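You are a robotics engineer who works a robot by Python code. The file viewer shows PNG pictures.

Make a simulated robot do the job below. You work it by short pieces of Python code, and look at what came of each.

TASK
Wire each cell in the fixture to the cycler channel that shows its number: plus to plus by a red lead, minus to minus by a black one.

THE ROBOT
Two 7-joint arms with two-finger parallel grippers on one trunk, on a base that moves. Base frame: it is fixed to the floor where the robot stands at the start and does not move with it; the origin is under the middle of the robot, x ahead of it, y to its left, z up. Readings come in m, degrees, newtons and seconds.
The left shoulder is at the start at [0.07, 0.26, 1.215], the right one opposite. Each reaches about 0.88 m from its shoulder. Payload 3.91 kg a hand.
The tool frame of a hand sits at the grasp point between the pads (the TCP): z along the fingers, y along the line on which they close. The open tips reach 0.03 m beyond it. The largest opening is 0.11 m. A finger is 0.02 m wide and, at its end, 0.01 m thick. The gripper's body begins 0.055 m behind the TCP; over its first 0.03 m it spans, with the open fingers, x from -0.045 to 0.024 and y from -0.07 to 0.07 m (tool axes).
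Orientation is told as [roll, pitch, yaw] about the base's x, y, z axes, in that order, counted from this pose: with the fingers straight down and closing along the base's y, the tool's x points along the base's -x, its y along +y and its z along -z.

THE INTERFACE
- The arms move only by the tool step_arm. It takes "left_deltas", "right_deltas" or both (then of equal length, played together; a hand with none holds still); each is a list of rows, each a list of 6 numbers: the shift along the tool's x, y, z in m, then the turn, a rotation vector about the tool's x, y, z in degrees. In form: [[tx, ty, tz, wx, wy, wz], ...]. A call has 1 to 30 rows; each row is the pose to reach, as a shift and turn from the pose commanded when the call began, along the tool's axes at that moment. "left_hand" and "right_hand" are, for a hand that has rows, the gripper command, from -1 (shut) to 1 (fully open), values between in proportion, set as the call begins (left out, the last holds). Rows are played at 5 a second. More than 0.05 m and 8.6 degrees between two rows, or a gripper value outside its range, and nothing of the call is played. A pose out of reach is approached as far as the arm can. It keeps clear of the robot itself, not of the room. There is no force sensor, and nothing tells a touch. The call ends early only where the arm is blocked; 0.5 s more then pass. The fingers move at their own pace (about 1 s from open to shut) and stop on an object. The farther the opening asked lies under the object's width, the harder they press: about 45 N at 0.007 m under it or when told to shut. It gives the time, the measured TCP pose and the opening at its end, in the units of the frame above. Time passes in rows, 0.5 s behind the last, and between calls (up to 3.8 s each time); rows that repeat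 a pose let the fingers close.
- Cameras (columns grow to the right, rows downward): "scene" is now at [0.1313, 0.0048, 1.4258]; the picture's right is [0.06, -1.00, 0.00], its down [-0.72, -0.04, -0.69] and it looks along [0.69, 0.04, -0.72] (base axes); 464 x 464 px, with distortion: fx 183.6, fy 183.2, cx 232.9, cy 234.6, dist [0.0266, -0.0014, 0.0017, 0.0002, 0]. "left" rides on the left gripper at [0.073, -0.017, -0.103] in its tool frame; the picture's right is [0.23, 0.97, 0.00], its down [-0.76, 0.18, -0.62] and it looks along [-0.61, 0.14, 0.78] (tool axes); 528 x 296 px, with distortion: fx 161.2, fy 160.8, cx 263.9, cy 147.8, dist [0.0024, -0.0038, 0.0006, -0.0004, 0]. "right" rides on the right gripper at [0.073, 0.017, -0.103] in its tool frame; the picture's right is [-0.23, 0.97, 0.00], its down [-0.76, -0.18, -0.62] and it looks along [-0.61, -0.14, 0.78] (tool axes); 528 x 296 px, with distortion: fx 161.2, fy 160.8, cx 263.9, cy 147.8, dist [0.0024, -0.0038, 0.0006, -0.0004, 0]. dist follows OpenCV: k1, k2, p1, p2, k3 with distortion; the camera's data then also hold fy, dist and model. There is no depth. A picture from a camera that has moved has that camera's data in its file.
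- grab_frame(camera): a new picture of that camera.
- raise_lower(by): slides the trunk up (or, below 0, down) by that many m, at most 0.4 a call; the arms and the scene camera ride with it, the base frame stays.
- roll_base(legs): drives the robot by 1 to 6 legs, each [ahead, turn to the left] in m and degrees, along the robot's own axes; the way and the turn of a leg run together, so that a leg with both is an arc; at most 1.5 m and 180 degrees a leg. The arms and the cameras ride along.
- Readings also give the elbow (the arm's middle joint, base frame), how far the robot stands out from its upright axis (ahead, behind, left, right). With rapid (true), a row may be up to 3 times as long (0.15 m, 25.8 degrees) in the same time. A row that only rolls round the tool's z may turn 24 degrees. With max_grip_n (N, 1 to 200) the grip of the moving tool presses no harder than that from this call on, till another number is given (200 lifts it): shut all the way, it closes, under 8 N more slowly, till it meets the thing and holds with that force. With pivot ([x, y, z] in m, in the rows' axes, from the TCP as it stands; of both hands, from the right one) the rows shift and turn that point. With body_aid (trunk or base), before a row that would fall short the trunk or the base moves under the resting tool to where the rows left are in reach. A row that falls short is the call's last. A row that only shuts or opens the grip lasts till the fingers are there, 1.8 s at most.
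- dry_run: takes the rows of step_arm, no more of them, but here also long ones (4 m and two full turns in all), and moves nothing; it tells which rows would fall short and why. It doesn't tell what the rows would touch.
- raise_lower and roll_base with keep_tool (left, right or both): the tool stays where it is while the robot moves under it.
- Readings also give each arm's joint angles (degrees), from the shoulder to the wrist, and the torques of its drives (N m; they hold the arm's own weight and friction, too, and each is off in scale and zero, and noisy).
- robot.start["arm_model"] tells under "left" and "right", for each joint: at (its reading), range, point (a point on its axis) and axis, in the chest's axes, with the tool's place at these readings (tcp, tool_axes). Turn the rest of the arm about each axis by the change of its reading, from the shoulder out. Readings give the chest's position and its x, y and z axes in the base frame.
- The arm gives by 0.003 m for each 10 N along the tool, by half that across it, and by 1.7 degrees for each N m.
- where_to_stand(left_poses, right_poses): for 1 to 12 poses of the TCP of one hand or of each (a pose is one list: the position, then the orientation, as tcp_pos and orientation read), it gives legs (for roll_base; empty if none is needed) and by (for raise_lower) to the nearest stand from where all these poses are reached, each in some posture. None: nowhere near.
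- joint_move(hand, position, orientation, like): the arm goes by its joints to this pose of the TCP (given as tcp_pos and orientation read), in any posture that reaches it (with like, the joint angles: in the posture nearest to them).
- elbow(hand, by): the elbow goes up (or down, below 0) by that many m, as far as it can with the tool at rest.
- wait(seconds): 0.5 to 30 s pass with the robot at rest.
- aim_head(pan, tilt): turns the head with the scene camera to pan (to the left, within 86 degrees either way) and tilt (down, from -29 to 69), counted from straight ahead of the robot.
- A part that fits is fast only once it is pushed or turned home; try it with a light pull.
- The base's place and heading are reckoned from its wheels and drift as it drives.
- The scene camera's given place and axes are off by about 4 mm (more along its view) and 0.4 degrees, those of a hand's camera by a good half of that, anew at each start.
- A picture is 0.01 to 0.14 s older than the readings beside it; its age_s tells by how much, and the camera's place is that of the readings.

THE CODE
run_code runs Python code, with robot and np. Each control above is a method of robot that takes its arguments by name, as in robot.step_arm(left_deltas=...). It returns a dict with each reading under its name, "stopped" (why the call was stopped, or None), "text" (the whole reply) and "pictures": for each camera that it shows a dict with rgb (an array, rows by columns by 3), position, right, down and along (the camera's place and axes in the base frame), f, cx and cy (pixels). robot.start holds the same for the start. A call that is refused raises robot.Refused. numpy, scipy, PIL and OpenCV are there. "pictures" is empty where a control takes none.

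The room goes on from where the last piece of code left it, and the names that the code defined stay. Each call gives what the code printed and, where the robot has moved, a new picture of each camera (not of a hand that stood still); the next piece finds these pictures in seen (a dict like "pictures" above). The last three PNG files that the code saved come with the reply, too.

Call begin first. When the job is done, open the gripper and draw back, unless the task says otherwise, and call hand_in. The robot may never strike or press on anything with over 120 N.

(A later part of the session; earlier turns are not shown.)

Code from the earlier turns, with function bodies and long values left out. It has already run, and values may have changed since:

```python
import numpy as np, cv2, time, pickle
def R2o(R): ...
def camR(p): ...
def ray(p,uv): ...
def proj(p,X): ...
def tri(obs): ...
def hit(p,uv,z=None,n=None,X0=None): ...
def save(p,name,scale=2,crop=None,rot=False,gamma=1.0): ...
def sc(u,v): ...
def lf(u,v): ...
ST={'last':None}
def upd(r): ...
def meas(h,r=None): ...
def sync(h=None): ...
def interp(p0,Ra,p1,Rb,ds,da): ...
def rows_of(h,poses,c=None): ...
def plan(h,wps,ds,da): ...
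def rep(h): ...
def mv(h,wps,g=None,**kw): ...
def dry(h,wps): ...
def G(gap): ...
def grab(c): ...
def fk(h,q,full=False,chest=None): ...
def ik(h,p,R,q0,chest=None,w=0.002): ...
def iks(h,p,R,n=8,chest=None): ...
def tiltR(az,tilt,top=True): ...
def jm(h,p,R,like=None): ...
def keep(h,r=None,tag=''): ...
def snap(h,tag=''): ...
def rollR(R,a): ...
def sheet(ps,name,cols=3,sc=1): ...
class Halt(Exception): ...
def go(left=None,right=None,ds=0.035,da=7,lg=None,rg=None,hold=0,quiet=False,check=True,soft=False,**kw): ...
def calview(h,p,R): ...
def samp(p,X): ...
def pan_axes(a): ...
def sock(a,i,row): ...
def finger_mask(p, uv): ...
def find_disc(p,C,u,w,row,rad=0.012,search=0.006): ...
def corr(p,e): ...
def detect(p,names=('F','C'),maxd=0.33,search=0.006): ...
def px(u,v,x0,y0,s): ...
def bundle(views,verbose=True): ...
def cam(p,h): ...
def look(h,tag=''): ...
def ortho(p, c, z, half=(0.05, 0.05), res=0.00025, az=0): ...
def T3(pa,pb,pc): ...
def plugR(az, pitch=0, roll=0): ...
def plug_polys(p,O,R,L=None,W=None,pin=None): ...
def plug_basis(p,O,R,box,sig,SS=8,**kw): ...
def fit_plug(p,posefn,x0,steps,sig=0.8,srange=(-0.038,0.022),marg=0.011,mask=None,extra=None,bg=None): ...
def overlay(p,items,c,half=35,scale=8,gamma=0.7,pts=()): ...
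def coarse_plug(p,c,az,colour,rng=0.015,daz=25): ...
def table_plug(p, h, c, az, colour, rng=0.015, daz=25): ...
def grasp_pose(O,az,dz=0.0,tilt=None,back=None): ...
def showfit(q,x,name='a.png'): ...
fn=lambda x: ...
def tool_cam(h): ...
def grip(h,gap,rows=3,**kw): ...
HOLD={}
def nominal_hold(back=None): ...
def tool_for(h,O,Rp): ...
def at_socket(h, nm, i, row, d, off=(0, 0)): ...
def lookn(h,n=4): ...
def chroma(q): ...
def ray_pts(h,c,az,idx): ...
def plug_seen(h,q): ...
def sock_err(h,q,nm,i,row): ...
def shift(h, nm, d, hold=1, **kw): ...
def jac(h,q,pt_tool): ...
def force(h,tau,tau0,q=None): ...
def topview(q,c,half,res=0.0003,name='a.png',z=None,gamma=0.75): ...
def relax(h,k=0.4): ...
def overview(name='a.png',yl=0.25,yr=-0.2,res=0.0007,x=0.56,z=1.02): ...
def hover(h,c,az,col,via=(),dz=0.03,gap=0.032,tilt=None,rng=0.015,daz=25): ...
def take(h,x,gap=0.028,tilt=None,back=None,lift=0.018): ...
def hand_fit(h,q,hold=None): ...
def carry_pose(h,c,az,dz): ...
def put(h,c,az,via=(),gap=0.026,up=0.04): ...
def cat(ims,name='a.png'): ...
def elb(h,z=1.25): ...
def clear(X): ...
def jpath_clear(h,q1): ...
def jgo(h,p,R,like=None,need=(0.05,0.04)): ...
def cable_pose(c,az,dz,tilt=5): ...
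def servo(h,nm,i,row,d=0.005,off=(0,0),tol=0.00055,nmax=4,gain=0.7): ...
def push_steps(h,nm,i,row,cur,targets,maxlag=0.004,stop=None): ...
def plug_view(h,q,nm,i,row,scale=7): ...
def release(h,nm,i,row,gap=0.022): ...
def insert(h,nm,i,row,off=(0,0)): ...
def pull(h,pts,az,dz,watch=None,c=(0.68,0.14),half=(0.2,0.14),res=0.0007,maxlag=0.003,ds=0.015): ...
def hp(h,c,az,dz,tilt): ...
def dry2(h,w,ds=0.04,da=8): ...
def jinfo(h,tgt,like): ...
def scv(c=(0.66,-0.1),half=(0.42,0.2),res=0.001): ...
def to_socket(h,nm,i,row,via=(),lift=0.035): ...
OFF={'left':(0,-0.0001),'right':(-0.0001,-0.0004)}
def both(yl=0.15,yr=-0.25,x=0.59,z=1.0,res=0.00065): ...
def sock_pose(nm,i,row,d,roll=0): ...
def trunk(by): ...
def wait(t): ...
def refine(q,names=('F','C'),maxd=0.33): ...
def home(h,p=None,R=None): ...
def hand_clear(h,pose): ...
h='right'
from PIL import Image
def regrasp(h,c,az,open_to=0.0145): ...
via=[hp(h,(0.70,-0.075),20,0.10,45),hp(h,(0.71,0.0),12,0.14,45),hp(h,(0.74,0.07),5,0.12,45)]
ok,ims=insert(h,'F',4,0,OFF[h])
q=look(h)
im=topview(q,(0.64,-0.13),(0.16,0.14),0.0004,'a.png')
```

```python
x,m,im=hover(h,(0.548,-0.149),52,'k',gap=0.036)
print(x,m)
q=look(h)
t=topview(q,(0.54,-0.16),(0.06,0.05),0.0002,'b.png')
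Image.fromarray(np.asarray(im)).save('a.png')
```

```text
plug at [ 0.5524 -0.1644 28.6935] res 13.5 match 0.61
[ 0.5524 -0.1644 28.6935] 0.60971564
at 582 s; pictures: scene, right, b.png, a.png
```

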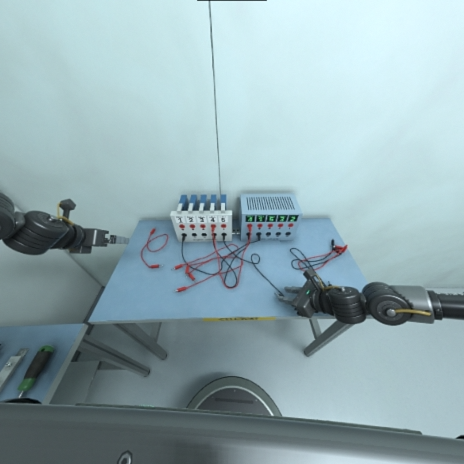

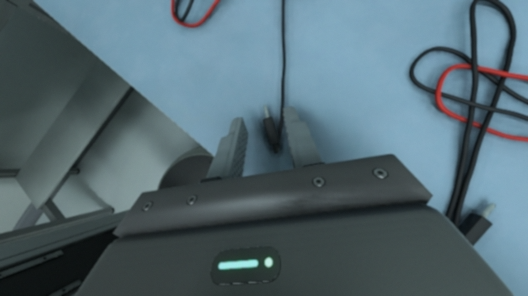

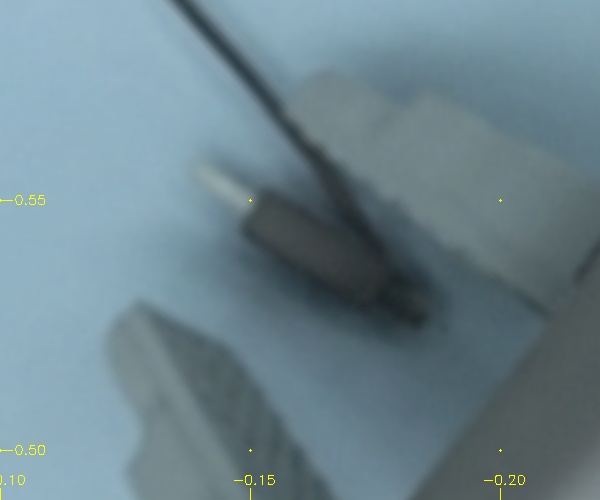

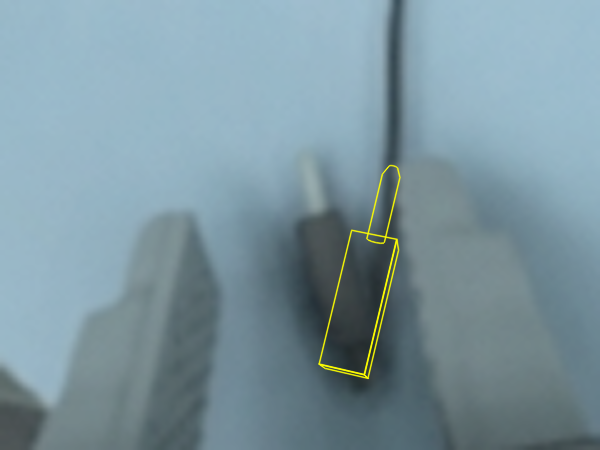

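```python
im,q=take(h,np.array([0.5484,-0.1504,55.0]),gap=0.036)
Image.fromarray(np.asarray(im)).save('a.png')
mv(h,[hp(h,(0.58,-0.16),40,0.05,45),hp(h,(0.68,-0.165),10,0.04,45),hp(h,(0.71,-0.165),5,0.025,45)],hold=1)
rep(h)
```

```text
STOP stopped in row 3 (right hand): the arm was blocked; the commanded pose is now the measured one
gap 0.0002 0.0002 touch mm 0.9 0.0 in hand (along, left) mm [ 3.9 -1.1] res 2.4
right [ 0.6698 -0.1673  0.8735] [  -0.2   45.1 -175.2] gap 0.0002 err mm [-2.8  1.5  0.2] [ 0.1 -0.1 -0.1] q [67.9, 32.5, -102.7, 103.7, -31.3, -60.2, -53.5]
right [ 0.6698 -0.1673  0.8735] [  -0.2   45.1 -175.2] gap 0.0002 err mm [-2.8  1.5  0.2] [ 0.1 -0.1 -0.1] q [67.9, 32.5, -102.7, 103.7, -31.3, -60.2, -53.5]
at 589 s; pictures: scene, right, a.png
```

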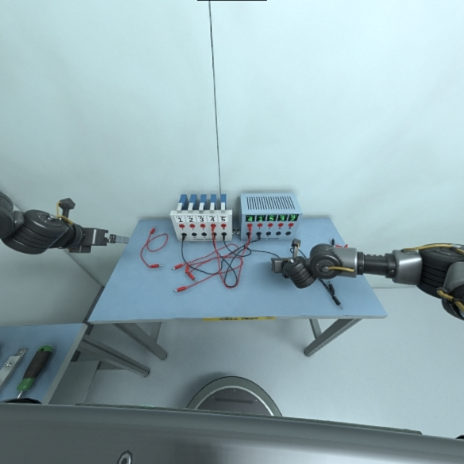

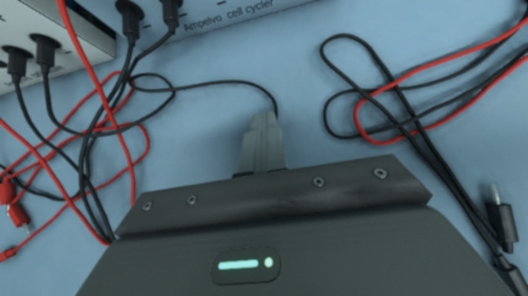

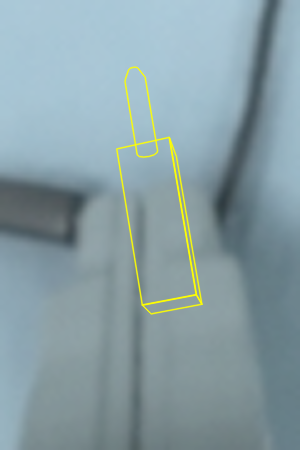

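```python
grip(h,0.03,4)
mv(h,[hp(h,(0.68,-0.165),5,0.07,45),hp(h,(0.62,-0.165),10,0.13,40)],hold=1)
q2=look(h)
t=topview(q2,(0.66,-0.15),(0.16,0.14),0.0004,'a.png')
Image.fromarray(q['rgb']).resize((1056,592),Image.LANCZOS).save('b.png')
print(q['tcp'],q['q'])
```

```text
right [ 0.5845 -0.1696  0.981 ] [   0.    40.1 -170.1] gap 0.03 err mm [-0.7  2.  -0.5] [ 0.  -0.1 -0.1] q [88.1, 27.3, -106.8, 131.0, -80.4, -52.7, 4.3]
[ 0.5278 -0.1771  0.8665] [66.5, 52.3, -115.1, 119.9, -4.7, -26.7, -111.6]
at 592 s; pictures: scene, right, a.png, b.png
```

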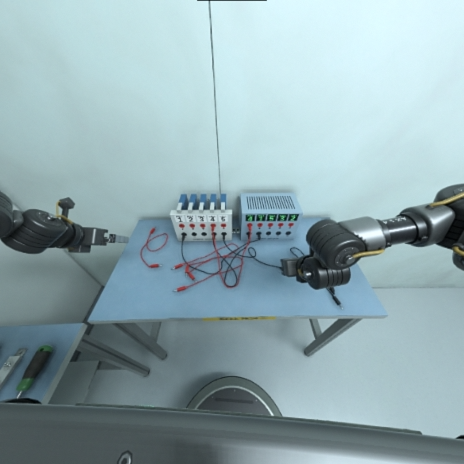

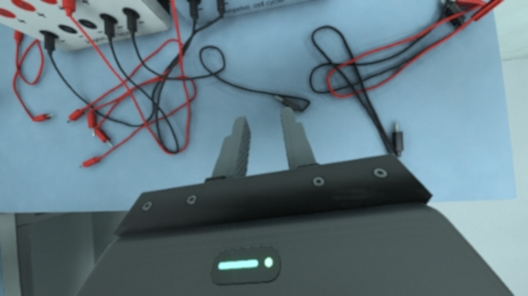

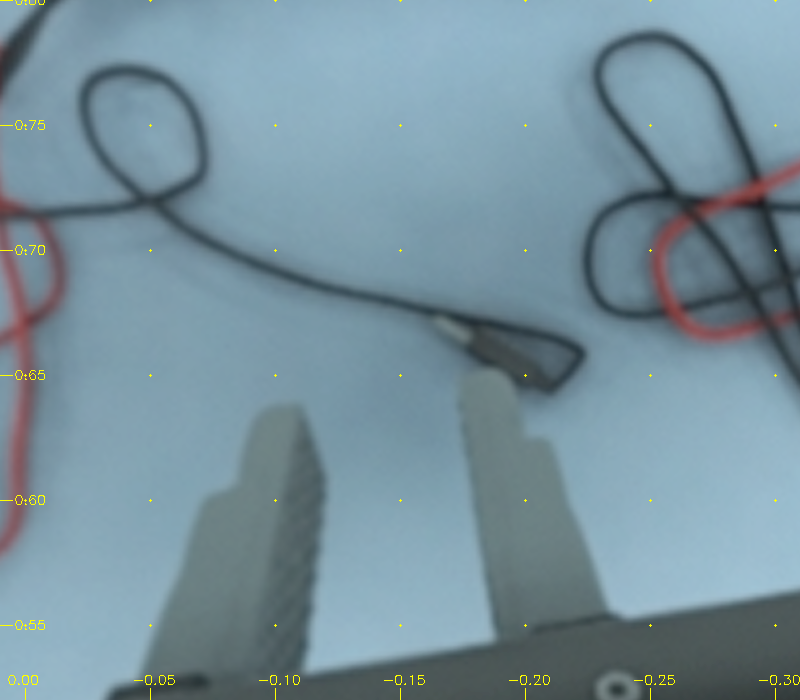

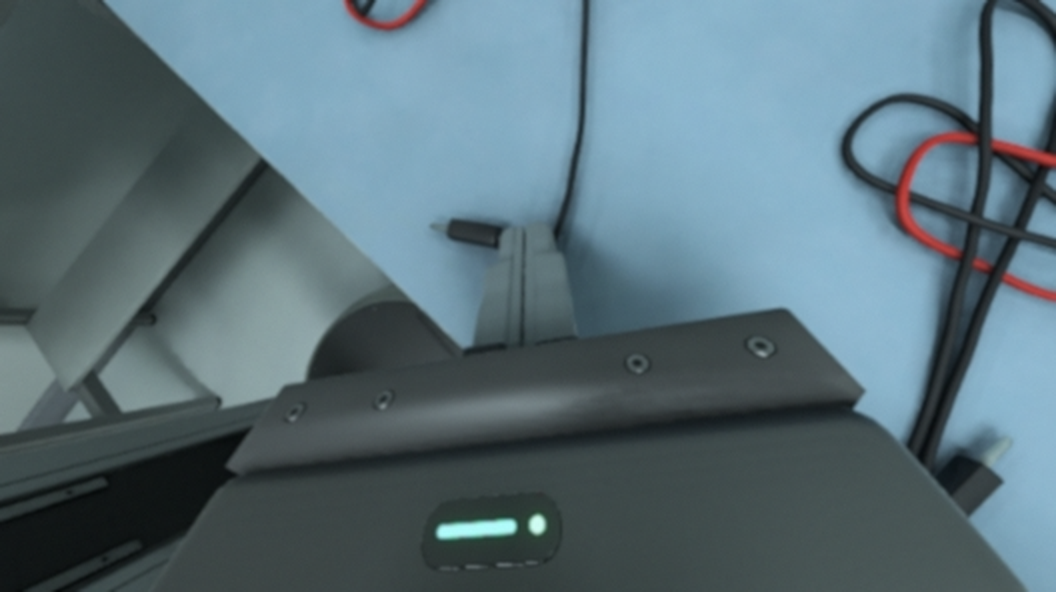

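```python
mv(h,[hp(h,(0.65,-0.19),35,0.08,40),hp(h,(0.662,-0.185),55,0.05,40)],g=G(0.06),hold=1)
q2=lookn(h,3)
q2=q2 if isinstance(q2,dict) else q2[-1]
t=topview(q2,(0.665,-0.18),(0.07,0.06),0.00018,'a.png')
```

```text
right [ 0.6409 -0.2142  0.9009] [   0.2   39.7 -124.9] gap 0.0599 err mm [-1.2  0.1 -0.6] [-0.3  0.  -0. ] q [70.4, 49.6, -98.4, 103.0, -29.0, -11.1, -104.2]
at 593 s; pictures: scene, right, a.png
```

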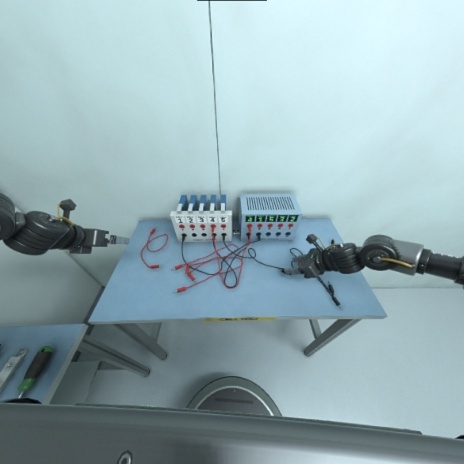

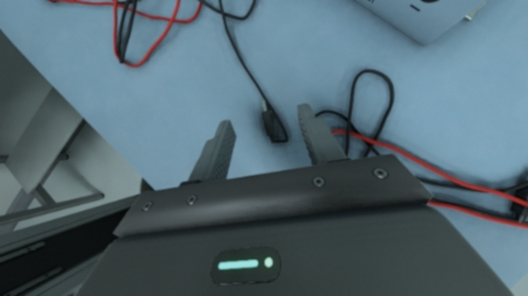

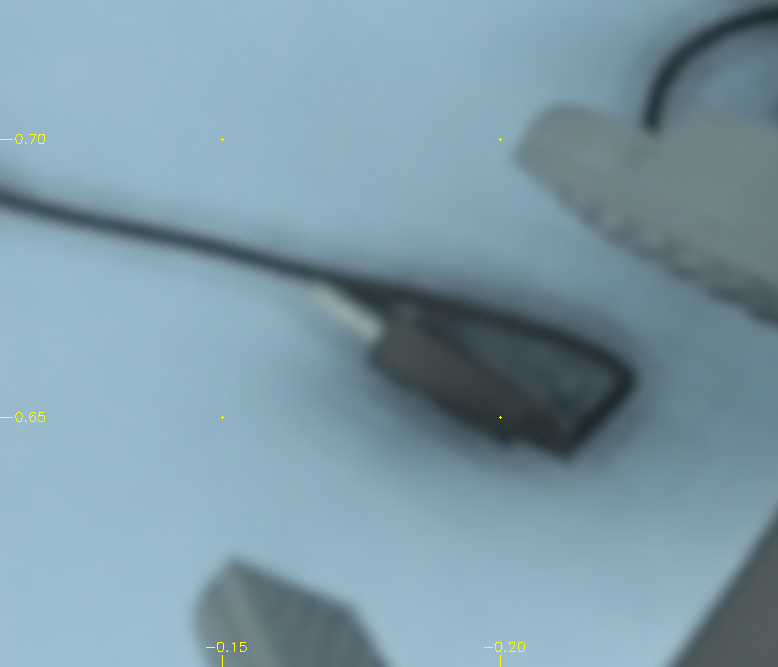

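```python
c=(0.6835,-0.136)
w=[cable_pose((0.68,-0.15),70,0.06,20),cable_pose(c,77,0.025,10)]
print(dry(h,w+[cable_pose(c,77,0.0,10)]))
mv(h,w,g=G(0.02),hold=1)
q2=look(h)
t=topview(q2,(0.68,-0.15),(0.07,0.06),0.0002,'a.png')
print(cable_pose(c,77,0.0,10)[0])
```

```text
every row is in reach
right [ 0.6817 -0.1406  0.8752] [  -0.1   10.1 -103.1] gap 0.0201 err mm [-0.6  0.5 -1.1] [ 0.1  0.1 -0.1] q [82.5, 17.4, -108.8, 73.1, -58.5, 2.6, -110.1]
[ 0.6823 -0.1411  0.8513]
at 595 s; pictures: scene, right, a.png
```

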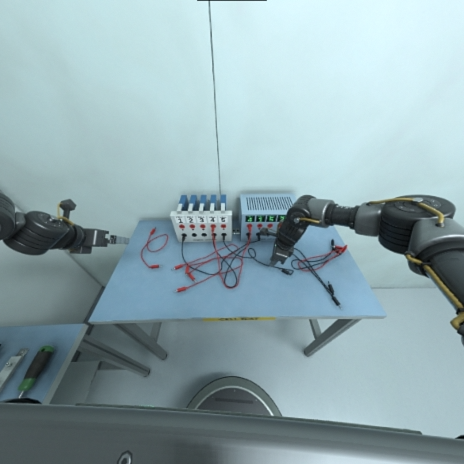

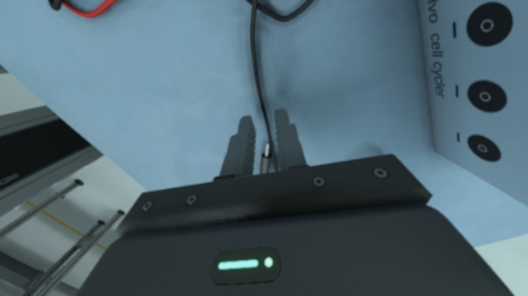

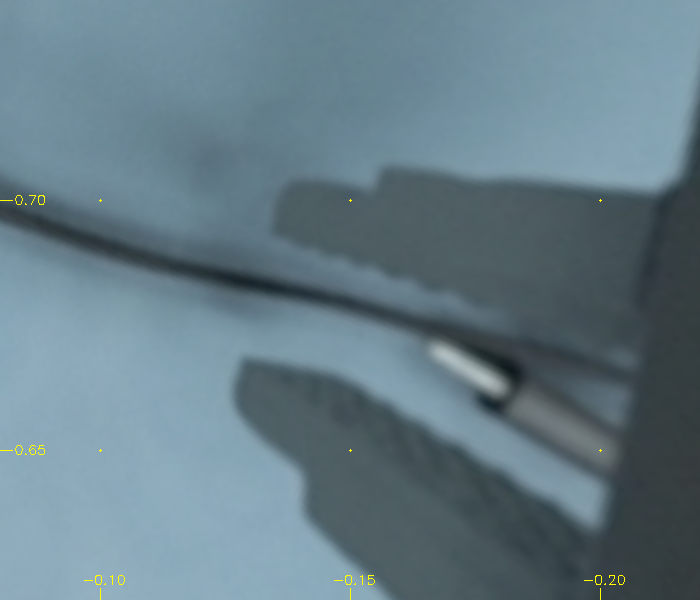

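```python
c=(0.683,-0.136)
mv(h,[cable_pose(c,77,0.004,10)],ds=0.012,hold=1,quiet=True)
mv(h,[cable_pose(c,77,0.0,10)],ds=0.004,hold=1)
grip(h,0.0003,4); rep(h)
mv(h,[cable_pose(c,77,0.06,10),cable_pose((0.69,-0.14),77,0.15,10)],ds=0.02,hold=3)
s=grab('scene')
Image.fromarray(s['rgb'][190:310,230:350]).resize((840,840),Image.LANCZOS).save('b.png')
```

```text
right [ 0.6809 -0.1383  0.8515] [  -0.1   10.  -103.2] gap 0.0197 err mm [-0.9  2.8  0.2] [ 0.   0.1 -0.2] q [80.2, 16.5, -109.7, 70.4, -56.5, 2.1, -111.7]
right [ 0.6805 -0.1381  0.8515] [  -0.1   10.  -103.2] gap 0.0024 err mm [-1.3  3.   0.2] [ 0.   0.1 -0.2] q [80.2, 16.5, -109.7, 70.4, -56.6, 2.1, -111.7]
right [ 0.6875 -0.1438  1.001 ] [  -0.1   10.  -103.2] gap 0.0024 err mm [-1.3  1.3 -0.3] [ 0.   0.1 -0.2] q [94.6, 20.4, -103.6, 81.1, -69.1, 8.7, -104.9]
at 601 s; pictures: scene, right, b.png
```

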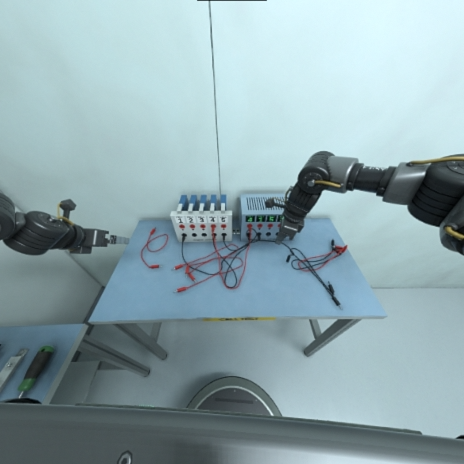

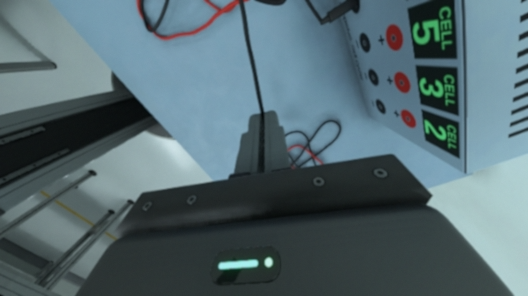

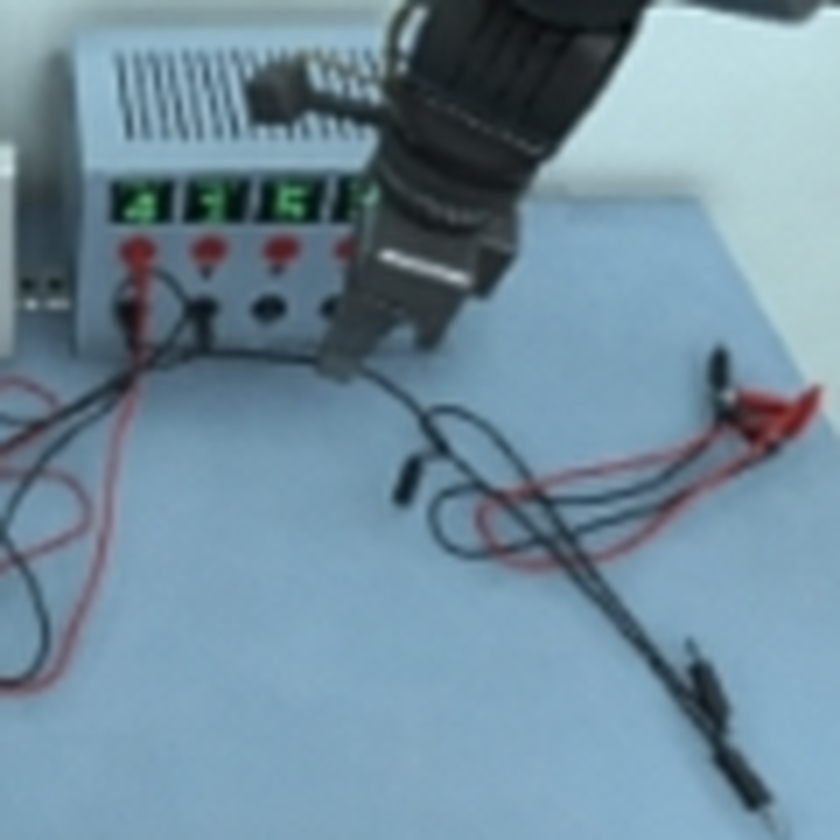

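```python
def sv(box=(230,190,350,310),name='b.png',k=7):
    s=grab('scene'); x0,y0,x1,y1=box
    im=np.array(Image.fromarray(s['rgb'][y0:y1,x0:x1]).resize(((x1-x0)*k,(y1-y0)*k),Image.LANCZOS))
    if name: Image.fromarray(im).save(name)
    return im
ims=[]
mv(h,[cable_pose((0.715,-0.085),77,0.15,10)],ds=0.015,hold=4); ims.append(sv((240,200,320,300),None,5))
mv(h,[cable_pose((0.705,-0.085),77,0.11,10)],ds=0.012,hold=1,quiet=True); ims.append(sv((240,200,320,300),None,5))
mv(h,[cable_pose((0.675,-0.085),77,0.085,10)],ds=0.012,hold=1,quiet=True); ims.append(sv((240,200,320,300),None,5))
Image.fromarray(np.hstack(ims)).save('a.png')
```

```text
right [ 0.713  -0.0889  1.    ] [  -0.1   10.  -103.2] gap 0.0024 err mm [-0.8  1.2 -1.3] [ 0.   0.1 -0.2] q [94.2, 10.4, -104.6, 68.6, -68.9, 11.8, -106.7]
at 606 s; pictures: scene, right, a.png
```

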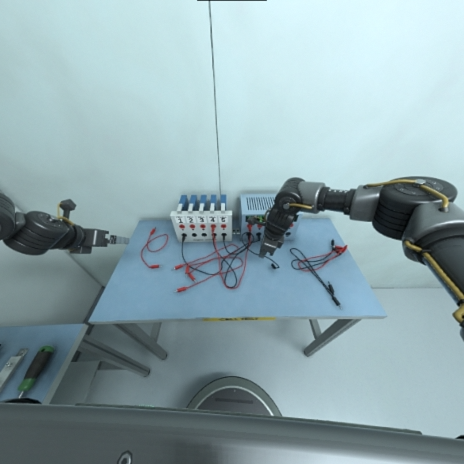

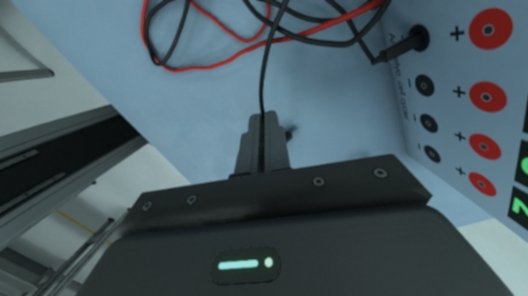

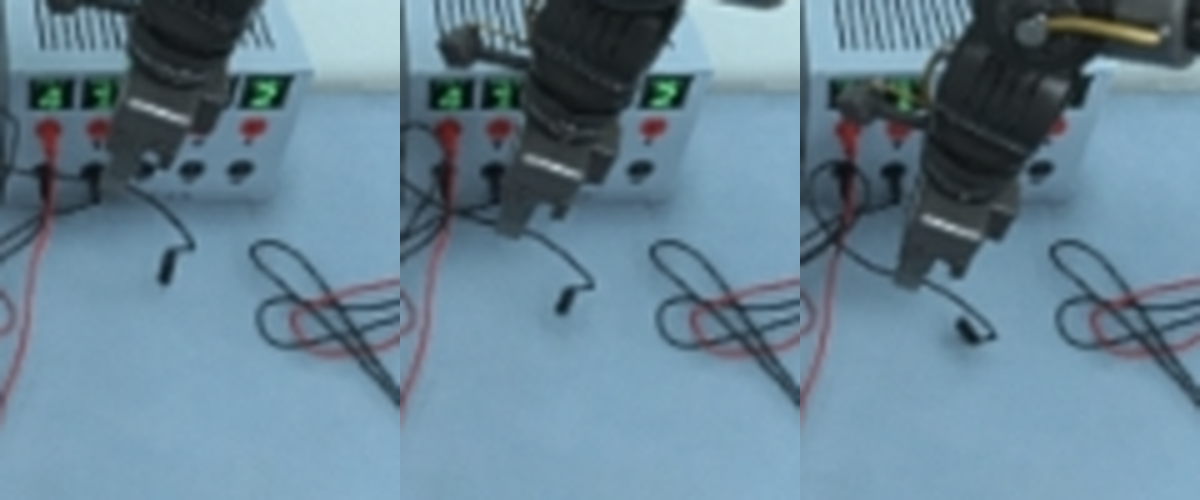

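```python
ims=[]
mv(h,[cable_pose((0.645,-0.08),77,0.05,10)],ds=0.012,hold=1,quiet=True); ims.append(sv((240,220,320,320),None,5))
mv(h,[cable_pose((0.615,-0.075),77,0.02,10),cable_pose((0.605,-0.075),77,0.006,10)],ds=0.012,hold=1,quiet=True); ims.append(sv((240,220,320,320),None,5))
grip(h,0.02,3)
mv(h,[cable_pose((0.605,-0.075),77,0.05,10),hp(h,(0.65,-0.13),30,0.09,40)],g=G(0.032),hold=1)
ims.append(sv((240,220,320,320),None,5))
Image.fromarray(np.hstack(ims)).save('b.png')
q2=look(h)
t=topview(q2,(0.66,-0.12),(0.12,0.1),0.0003,'a.png')
```

```text
right [ 0.6184 -0.1473  0.9401] [   0.1   39.9 -150. ] gap 0.0324 err mm [-1.2  0.8 -1.4] [-0.1  0.  -0.1] q [73.6, 39.6, -97.2, 118.2, -42.9, -44.6, -63.1]
at 613 s; pictures: scene, right, b.png, a.png
```

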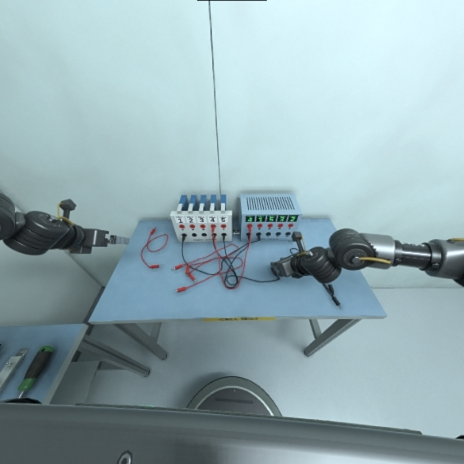

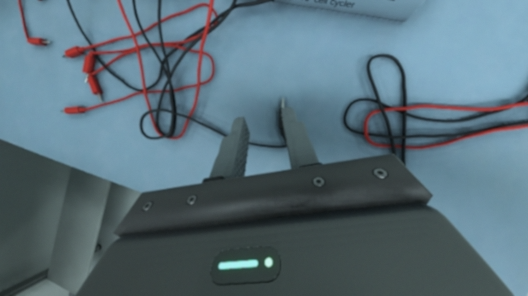

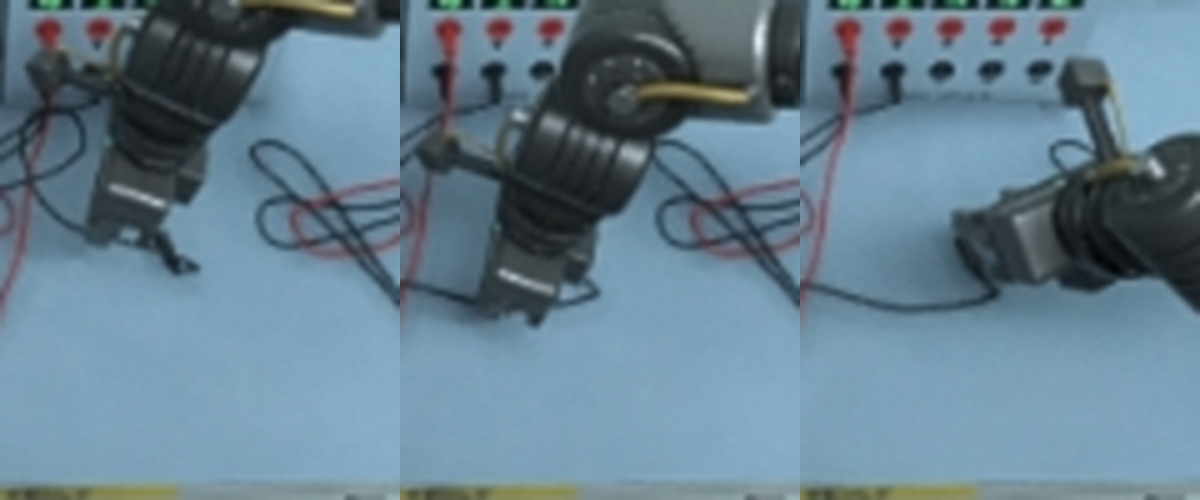

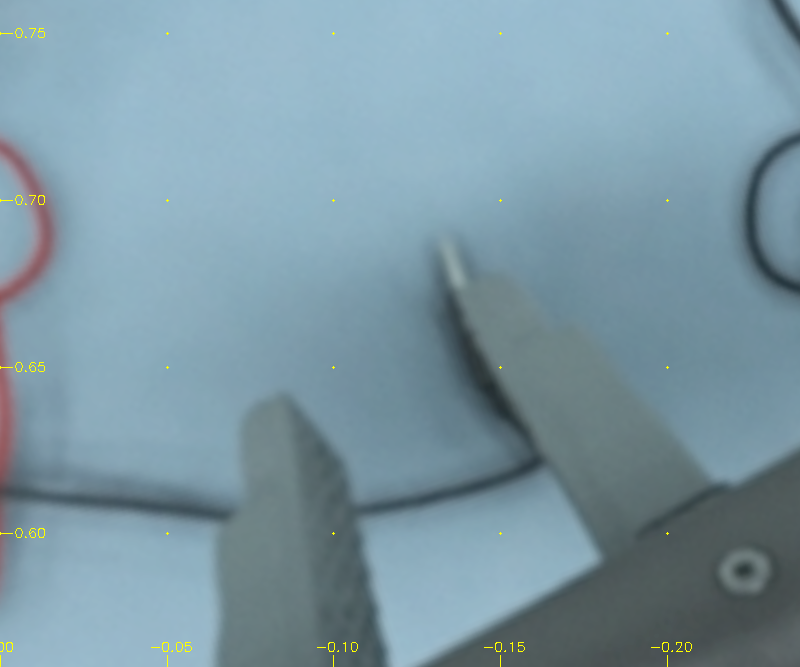

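```python
def hv(h,c,az,col,**kw):
    x,m,im=hover(h,c,az,col,**kw)
    q=look(h)
    t=topview(q,(x[0]-0.012*np.cos(np.radians(az)),x[1]-0.012*np.sin(np.radians(az))),(0.05,0.045),0.0002,'b.png')
    Image.fromarray(np.asarray(im)).save('a.png')
    return x
x=hv(h,(0.673,-0.139),24,'k')
```

```text
plug at [ 0.6721 -0.1377 19.9855] res 6.4 match 0.72
at 614 s; pictures: scene, right, b.png, a.png
```

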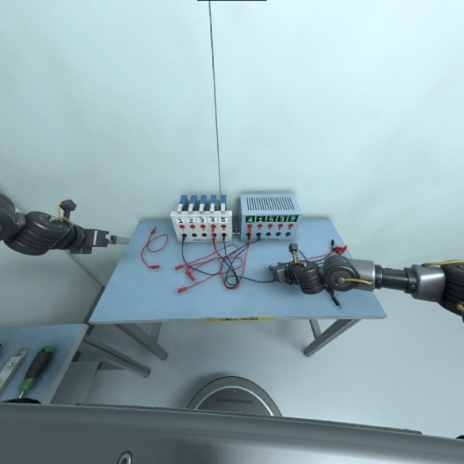

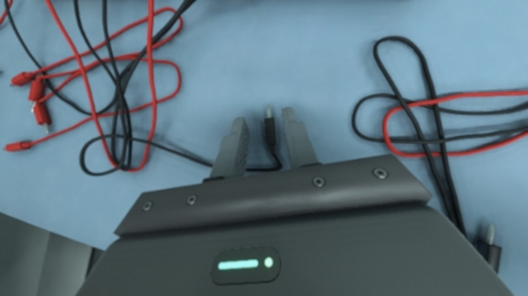

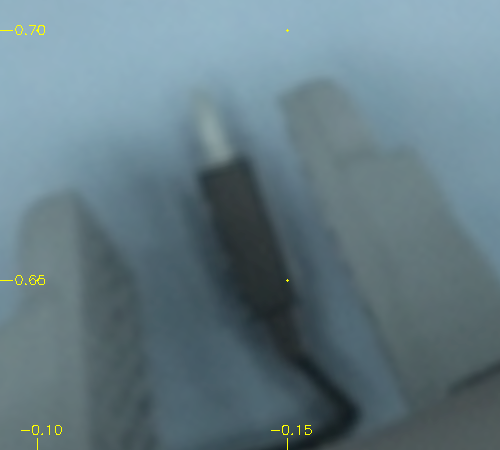

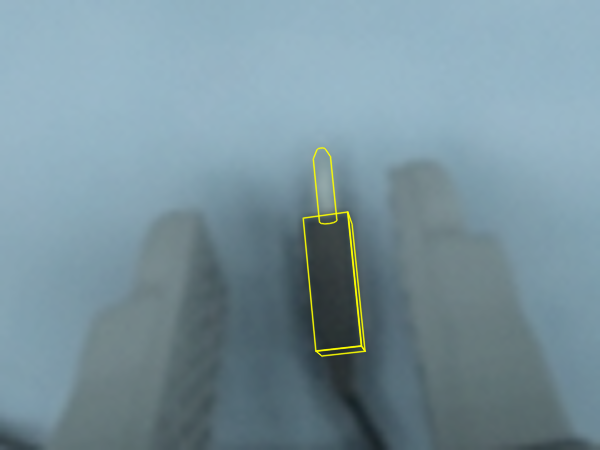

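```python
im,q=take(h,x)
g=meas(h)[2] if False else ST['last'][h+'_finger_gap']
print(g)
if 0.009<g<0.0117:
    im2=to_socket(h,'C',2,0,via=[hp(h,(0.70,-0.135),12,0.06,45)],lift=0.025)
    cat([im,im2])
else:
    cat([im])
```

```text
gap 0.0108 0.0108 touch mm 1.2 -0.1 in hand (along, left) mm [ 0.2 -0. ] res 3.0
0.0108
right [ 0.7707 -0.1343  0.8916] [  -0.1   45.1 -175.8] gap 0.0108 err mm [ 0.4 -0.8 -0.7] [ 0.1 -0.1  0.1] q [66.5, 23.4, -90.2, 82.6, -34.7, -50.3, -63.5]
in hand now [0.6 0.3]
at 620 s; pictures: scene, right, a.png
```

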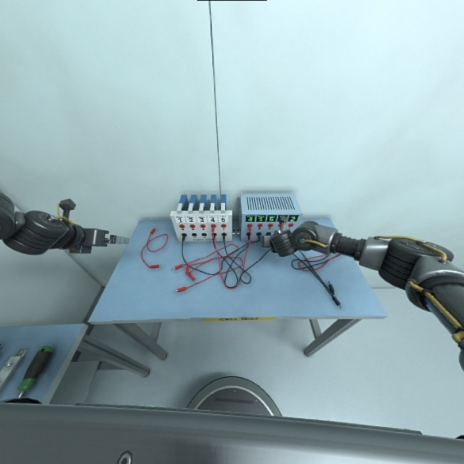

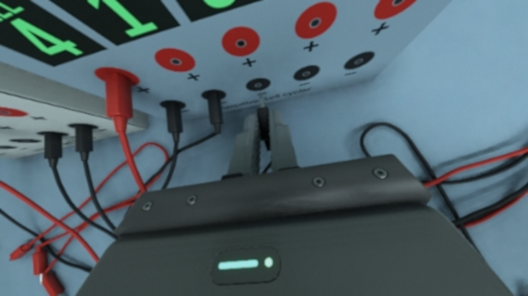

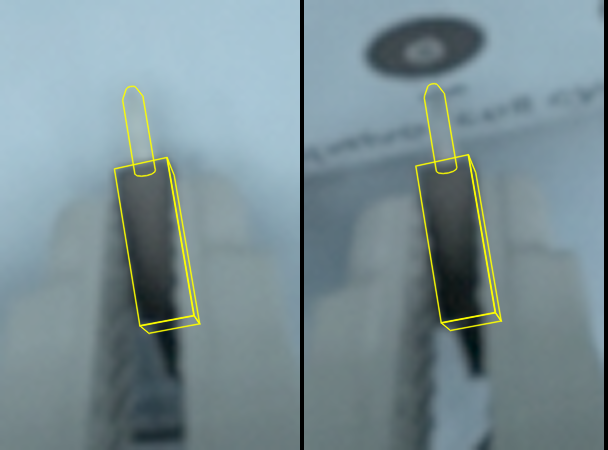

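```python
ok,ims=insert(h,'C',2,0,OFF[h]); print(ok); cat(ims)
```

```text
gap,right,up mm [ 8.06  0.51 -0.35] ang [-0.1  0.1] discs 7
  gap,right,up mm [ 6.25 -0.84 -0.68] ang [-0.1  0.1] discs 7
  gap,right,up mm [ 5.11  0.5  -0.86] ang [-0.  0.] discs 7
  gap,right,up mm [ 5.2   0.24 -0.78] ang [-0.1  0.1] discs 7
  cmd -2.0 seen [-1.4  0.  -0. ] lag 0.6 [-0.1  0.1] 7
  cmd -5.0 seen [-3.8 -0.2 -0.5] lag 1.2 [-0.1 -0.1] 7
  cmd -8.0 seen [-5.7 -0.2 -0.5] lag 2.3 [-0.3 -0.2] 7
  cmd -14.0 seen [-11.3  -0.2  -0.5] lag 2.7 [-0.2 -0.5] 7
  cmd -19.0 seen [-13.   -0.2  -0.6] lag 6.0 [-0.2 -0.5] 7
  cmd -21.5 seen [-17.1  -0.2  -0.7] lag 4.4 [-0.2 -0.5] 7
  cmd -23.0 seen [-17.3  -0.2  -0.7] lag 5.7 [-0.2 -0.5] 7
  cmd -24.5 seen [-17.3  -0.2  -0.8] lag 7.2 [-0.2 -0.7] 7
  cmd -15.1 seen [-17.3  -0.2  -0.6] lag -2.2 [-0.1 -0.2] 6
  cmd -17.6 seen [-17.3  -0.2  -0.6] lag 0.3 [-0.2 -0.3] 6
seated C 2 0
True
at 633 s; pictures: scene, right, a.png
```

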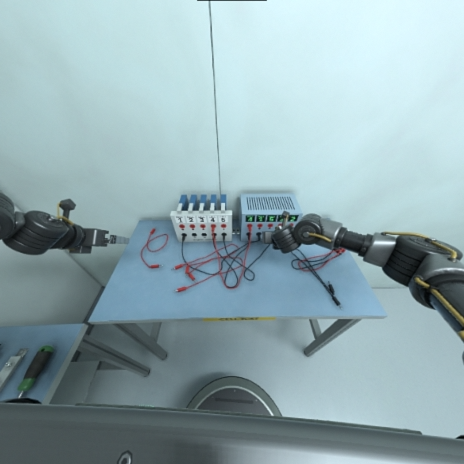

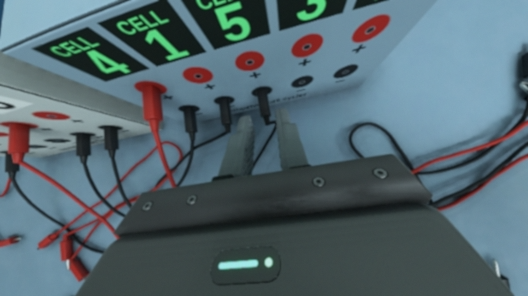

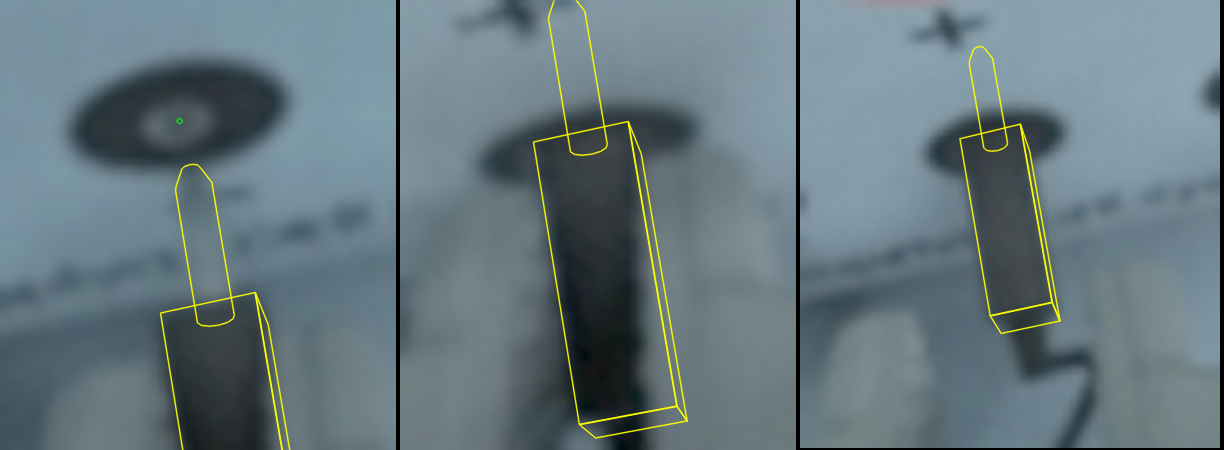

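```python
mv(h,[hp(h,(0.72,-0.15),5,0.12,45),hp(h,(0.67,-0.27),0,0.12,40)],g=G(0.1),hold=1)
q2=lookn(h,3); q2=q2 if isinstance(q2,dict) else q2[-1]
t=topview(q2,(0.72,-0.31),(0.14,0.11),0.0003,'a.png')
mv(h,[hp(h,(0.74,-0.42),-5,0.10,40)],hold=1)
q3=lookn(h,3); q3=q3 if isinstance(q3,dict) else q3[-1]
t=topview(q3,(0.78,-0.44),(0.11,0.10),0.00025,'b.png')
mv(h,[hp(h,(0.56,-0.35),0,0.09,40)],hold=1)
q4=lookn(h,3); q4=q4 if isinstance(q4,dict) else q4[-1]
t=topview(q4,(0.59,-0.35),(0.11,0.10),0.00025,'c.png')
```

```text
right [ 0.6373 -0.2709  0.9709] [ -0.1  40.  179.8] gap 0.0999 err mm [-1.  -0.4 -0.2] [ 0.1 -0.  -0.1] q [70.9, 46.2, -82.7, 120.4, -73.5, -52.2, -26.6]
right [ 0.7083 -0.4185  0.9506] [  0.1  39.7 175. ] gap 0.0999 err mm [-0.1 -0.8 -0.5] [-0.1  0.3 -0.1] q [64.4, 58.8, -78.2, 98.1, -44.8, -37.2, -64.8]
right [ 0.5291 -0.3514  0.9416] [   0.2   40.  -180. ] gap 0.0999 err mm [ 0.8 -0.9  0.5] [-0.2 -0.  -0.1] q [55.1, 68.9, -83.1, 134.6, -44.6, -58.8, -52.7]
at 638 s; pictures: scene, right, a.png, b.png, c.png
```

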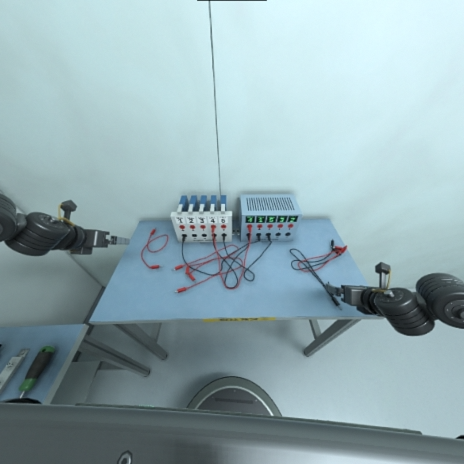

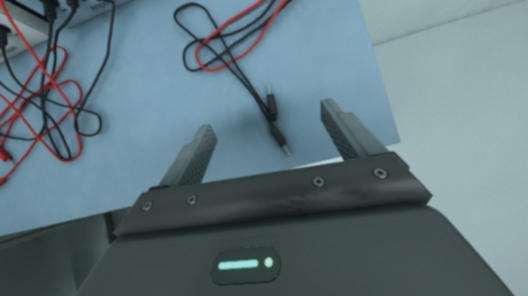

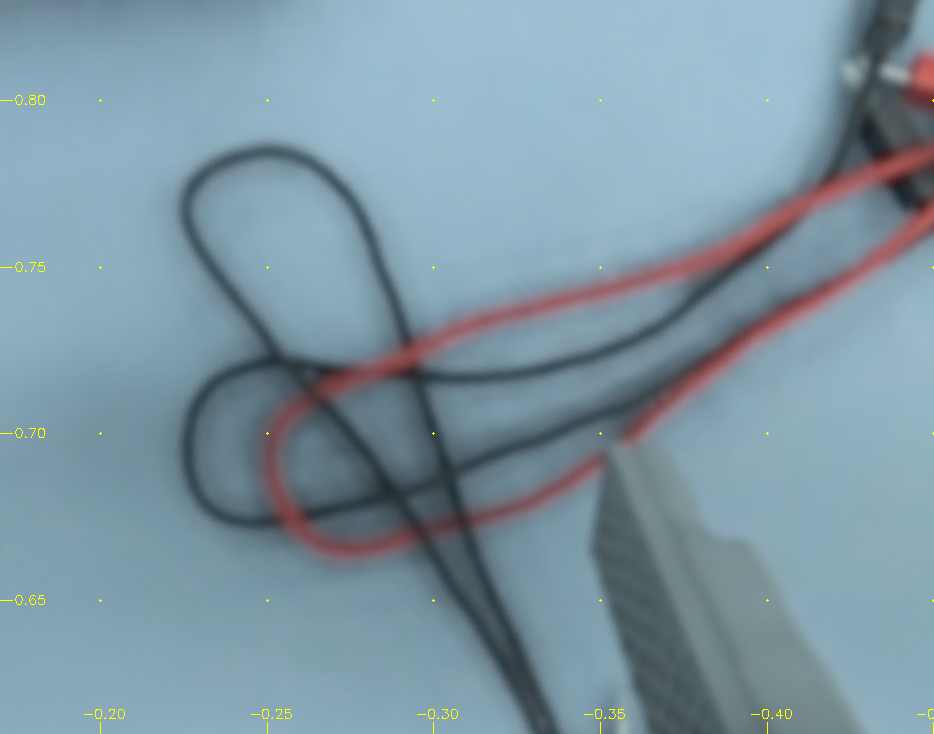

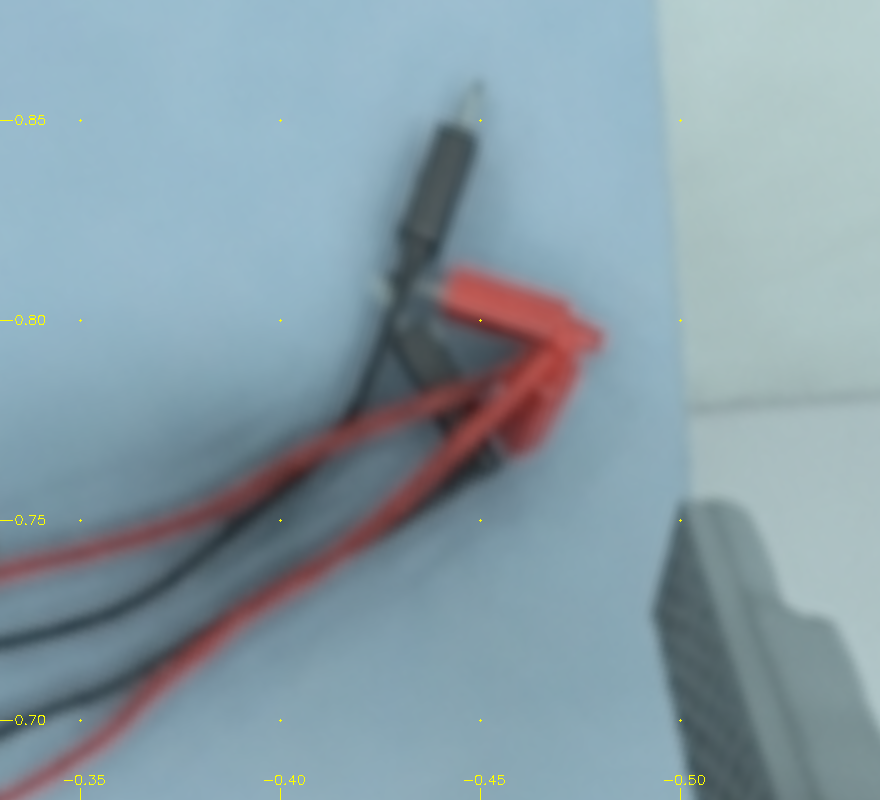

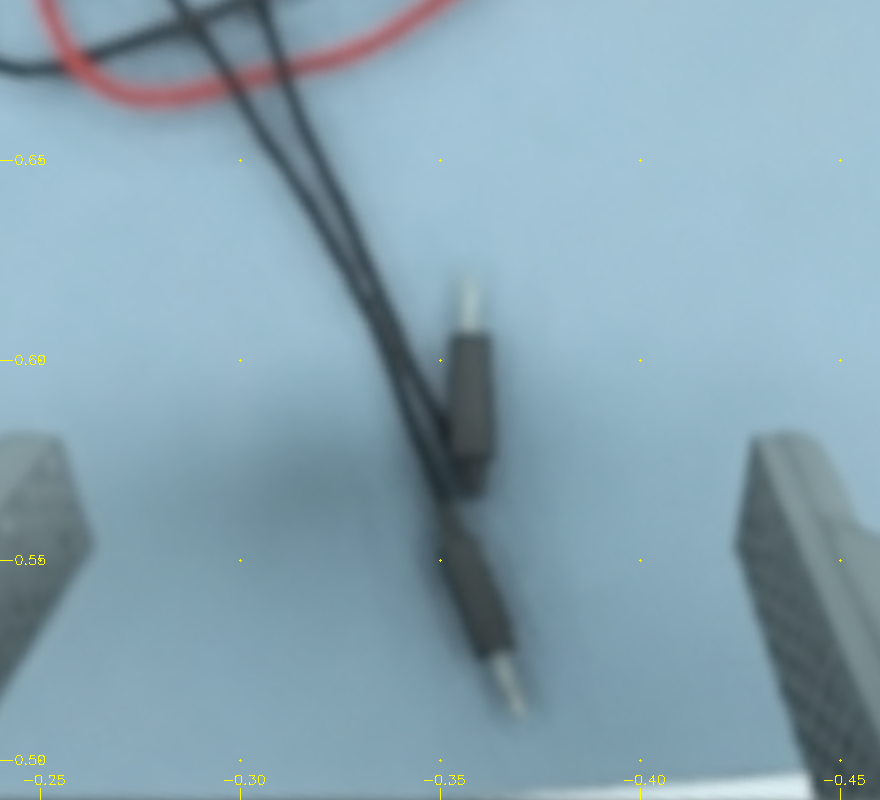

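```python
c=(0.5405,-0.3585)
w=[cable_pose((0.55,-0.355),15,0.06,25),cable_pose(c,22,0.025,15)]
print(dry(h,w+[cable_pose(c,22,0.0,15),cable_pose((0.55,-0.34),30,0.15,30),cable_pose((0.56,-0.32),40,0.3,55),cable_pose((0.58,-0.28),50,0.42,70)]))
mv(h,w,g=G(0.028),hold=1)
q2=look(h)
t=topview(q2,(0.55,-0.36),(0.07,0.06),0.0002,'a.png')
```

```text
every row is in reach
right [ 0.5325 -0.362   0.8773] [   0.1   15.  -158.1] gap 0.0283 err mm [-0.8 -0.6  0.7] [-0.1 -0.  -0.1] q [61.1, 61.7, -84.5, 115.1, -62.3, -27.1, -67.5]
at 640 s; pictures: scene, right, a.png
```

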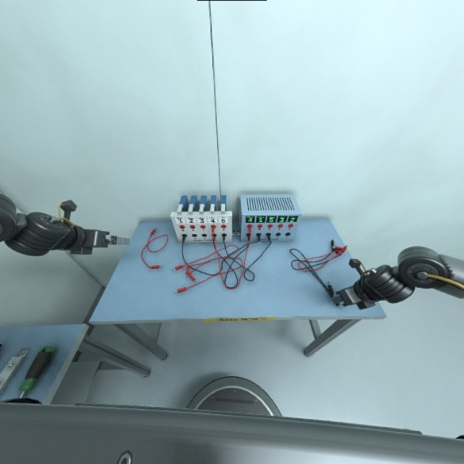

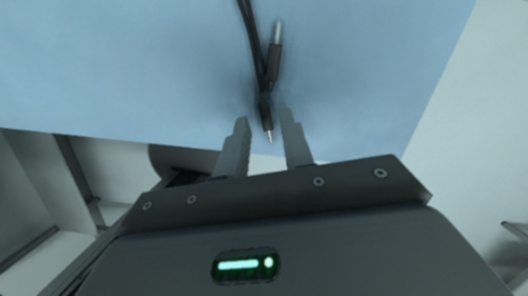

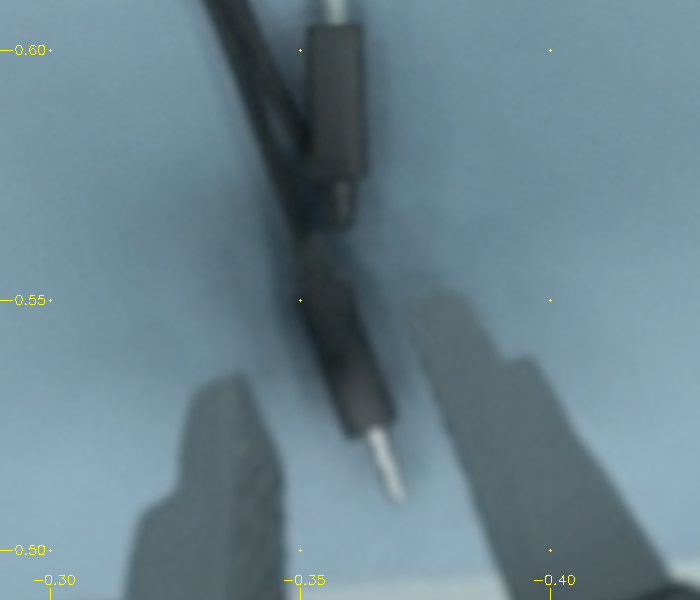

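```python
c=(0.5392,-0.3592)
def topgrab(h,c,az,tilt=15,close=0.0):
    mv(h,[cable_pose(c,az,0.006,tilt)],ds=0.012,hold=1,quiet=True)
    mv(h,[cable_pose(c,az,0.0005,tilt)],ds=0.004,hold=1,quiet=True)
    grip(h,close,4); rep(h)
topgrab(h,c,20)
ims=[]
B=(270,190,390,320)
for w in [[cable_pose(c,20,0.04,15),cable_pose((0.54,-0.345),30,0.15,30)],[cable_pose((0.54,-0.33),40,0.25,45)],[cable_pose((0.54,-0.31),45,0.33,60)]]:
    mv(h,w,ds=0.02,hold=1,quiet=True); ims.append(sv(B,None,4))
rep(h)
Image.fromarray(np.hstack(ims)).save('a.png')
```

```text
right [ 0.5304 -0.3623  0.8512] [   0.2   14.8 -159.8] gap 0.0107 err mm [-1.5 -0.4 -0.9] [-0.3  0.1  0.1] q [57.9, 60.8, -85.1, 112.6, -58.6, -29.1, -69.1]
right [ 0.5234 -0.329   1.1733] [   0.2   60.  -134.8] gap 0.0107 err mm [ 1.8 -0.6 -0.4] [-0.1 -0.1  0. ] q [71.4, 92.4, -66.3, 138.8, -32.7, 1.0, -85.7]
at 650 s; pictures: scene, right, a.png
```

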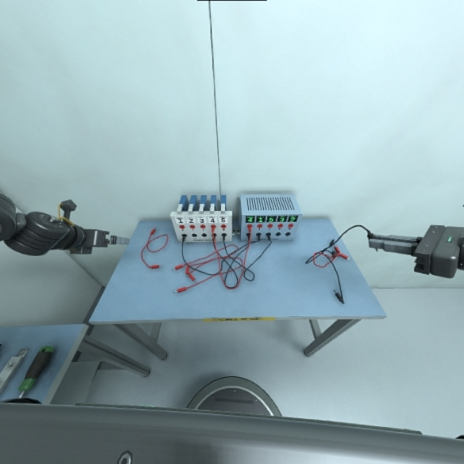

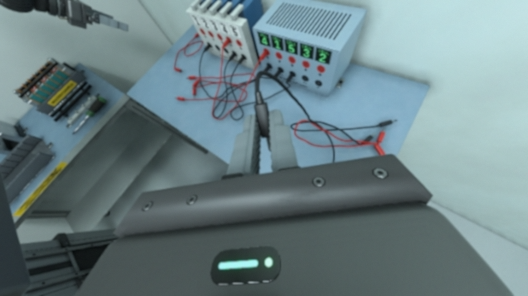

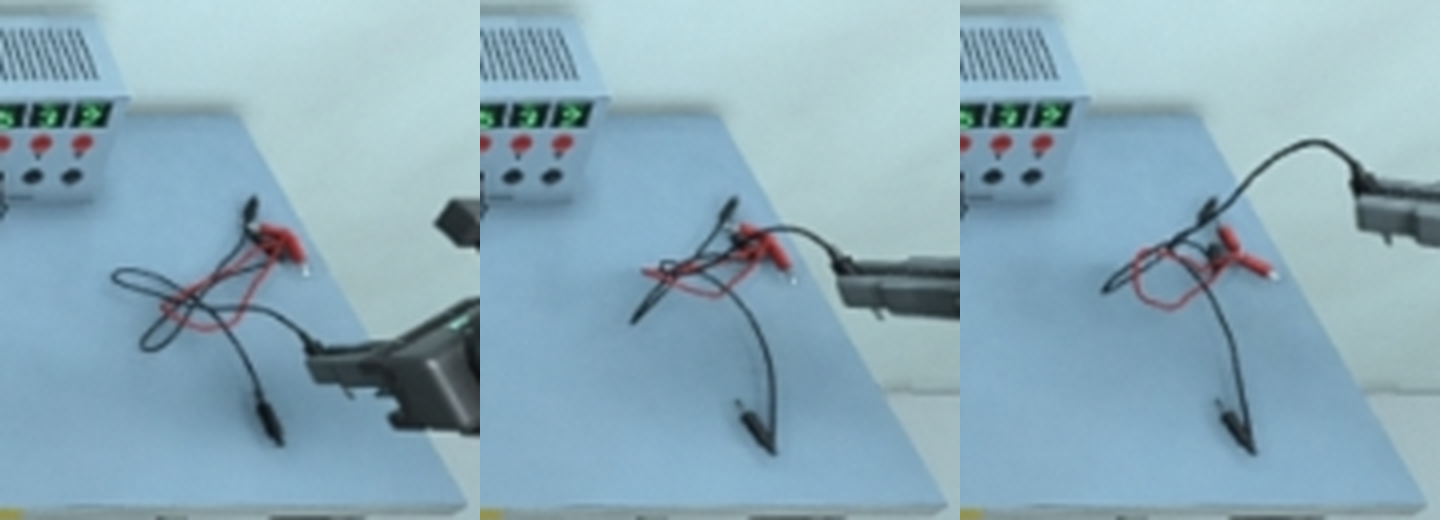

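```python
q2=lookn(h,4); q2=q2 if isinstance(q2,dict) else q2[-1]
Image.fromarray(q2['rgb'][60:180,250:410].astype('uint8')).resize((1120,840),Image.LANCZOS).save('a.png')
S=np.mean([grab('scene')['rgb'].astype(float) for _ in range(4)],0).astype('uint8')
Image.fromarray(S[215:315,290:380]).resize((810,900),Image.LANCZOS).save('b.png')
```

```text
at 650 s; pictures: a.png, b.png
```

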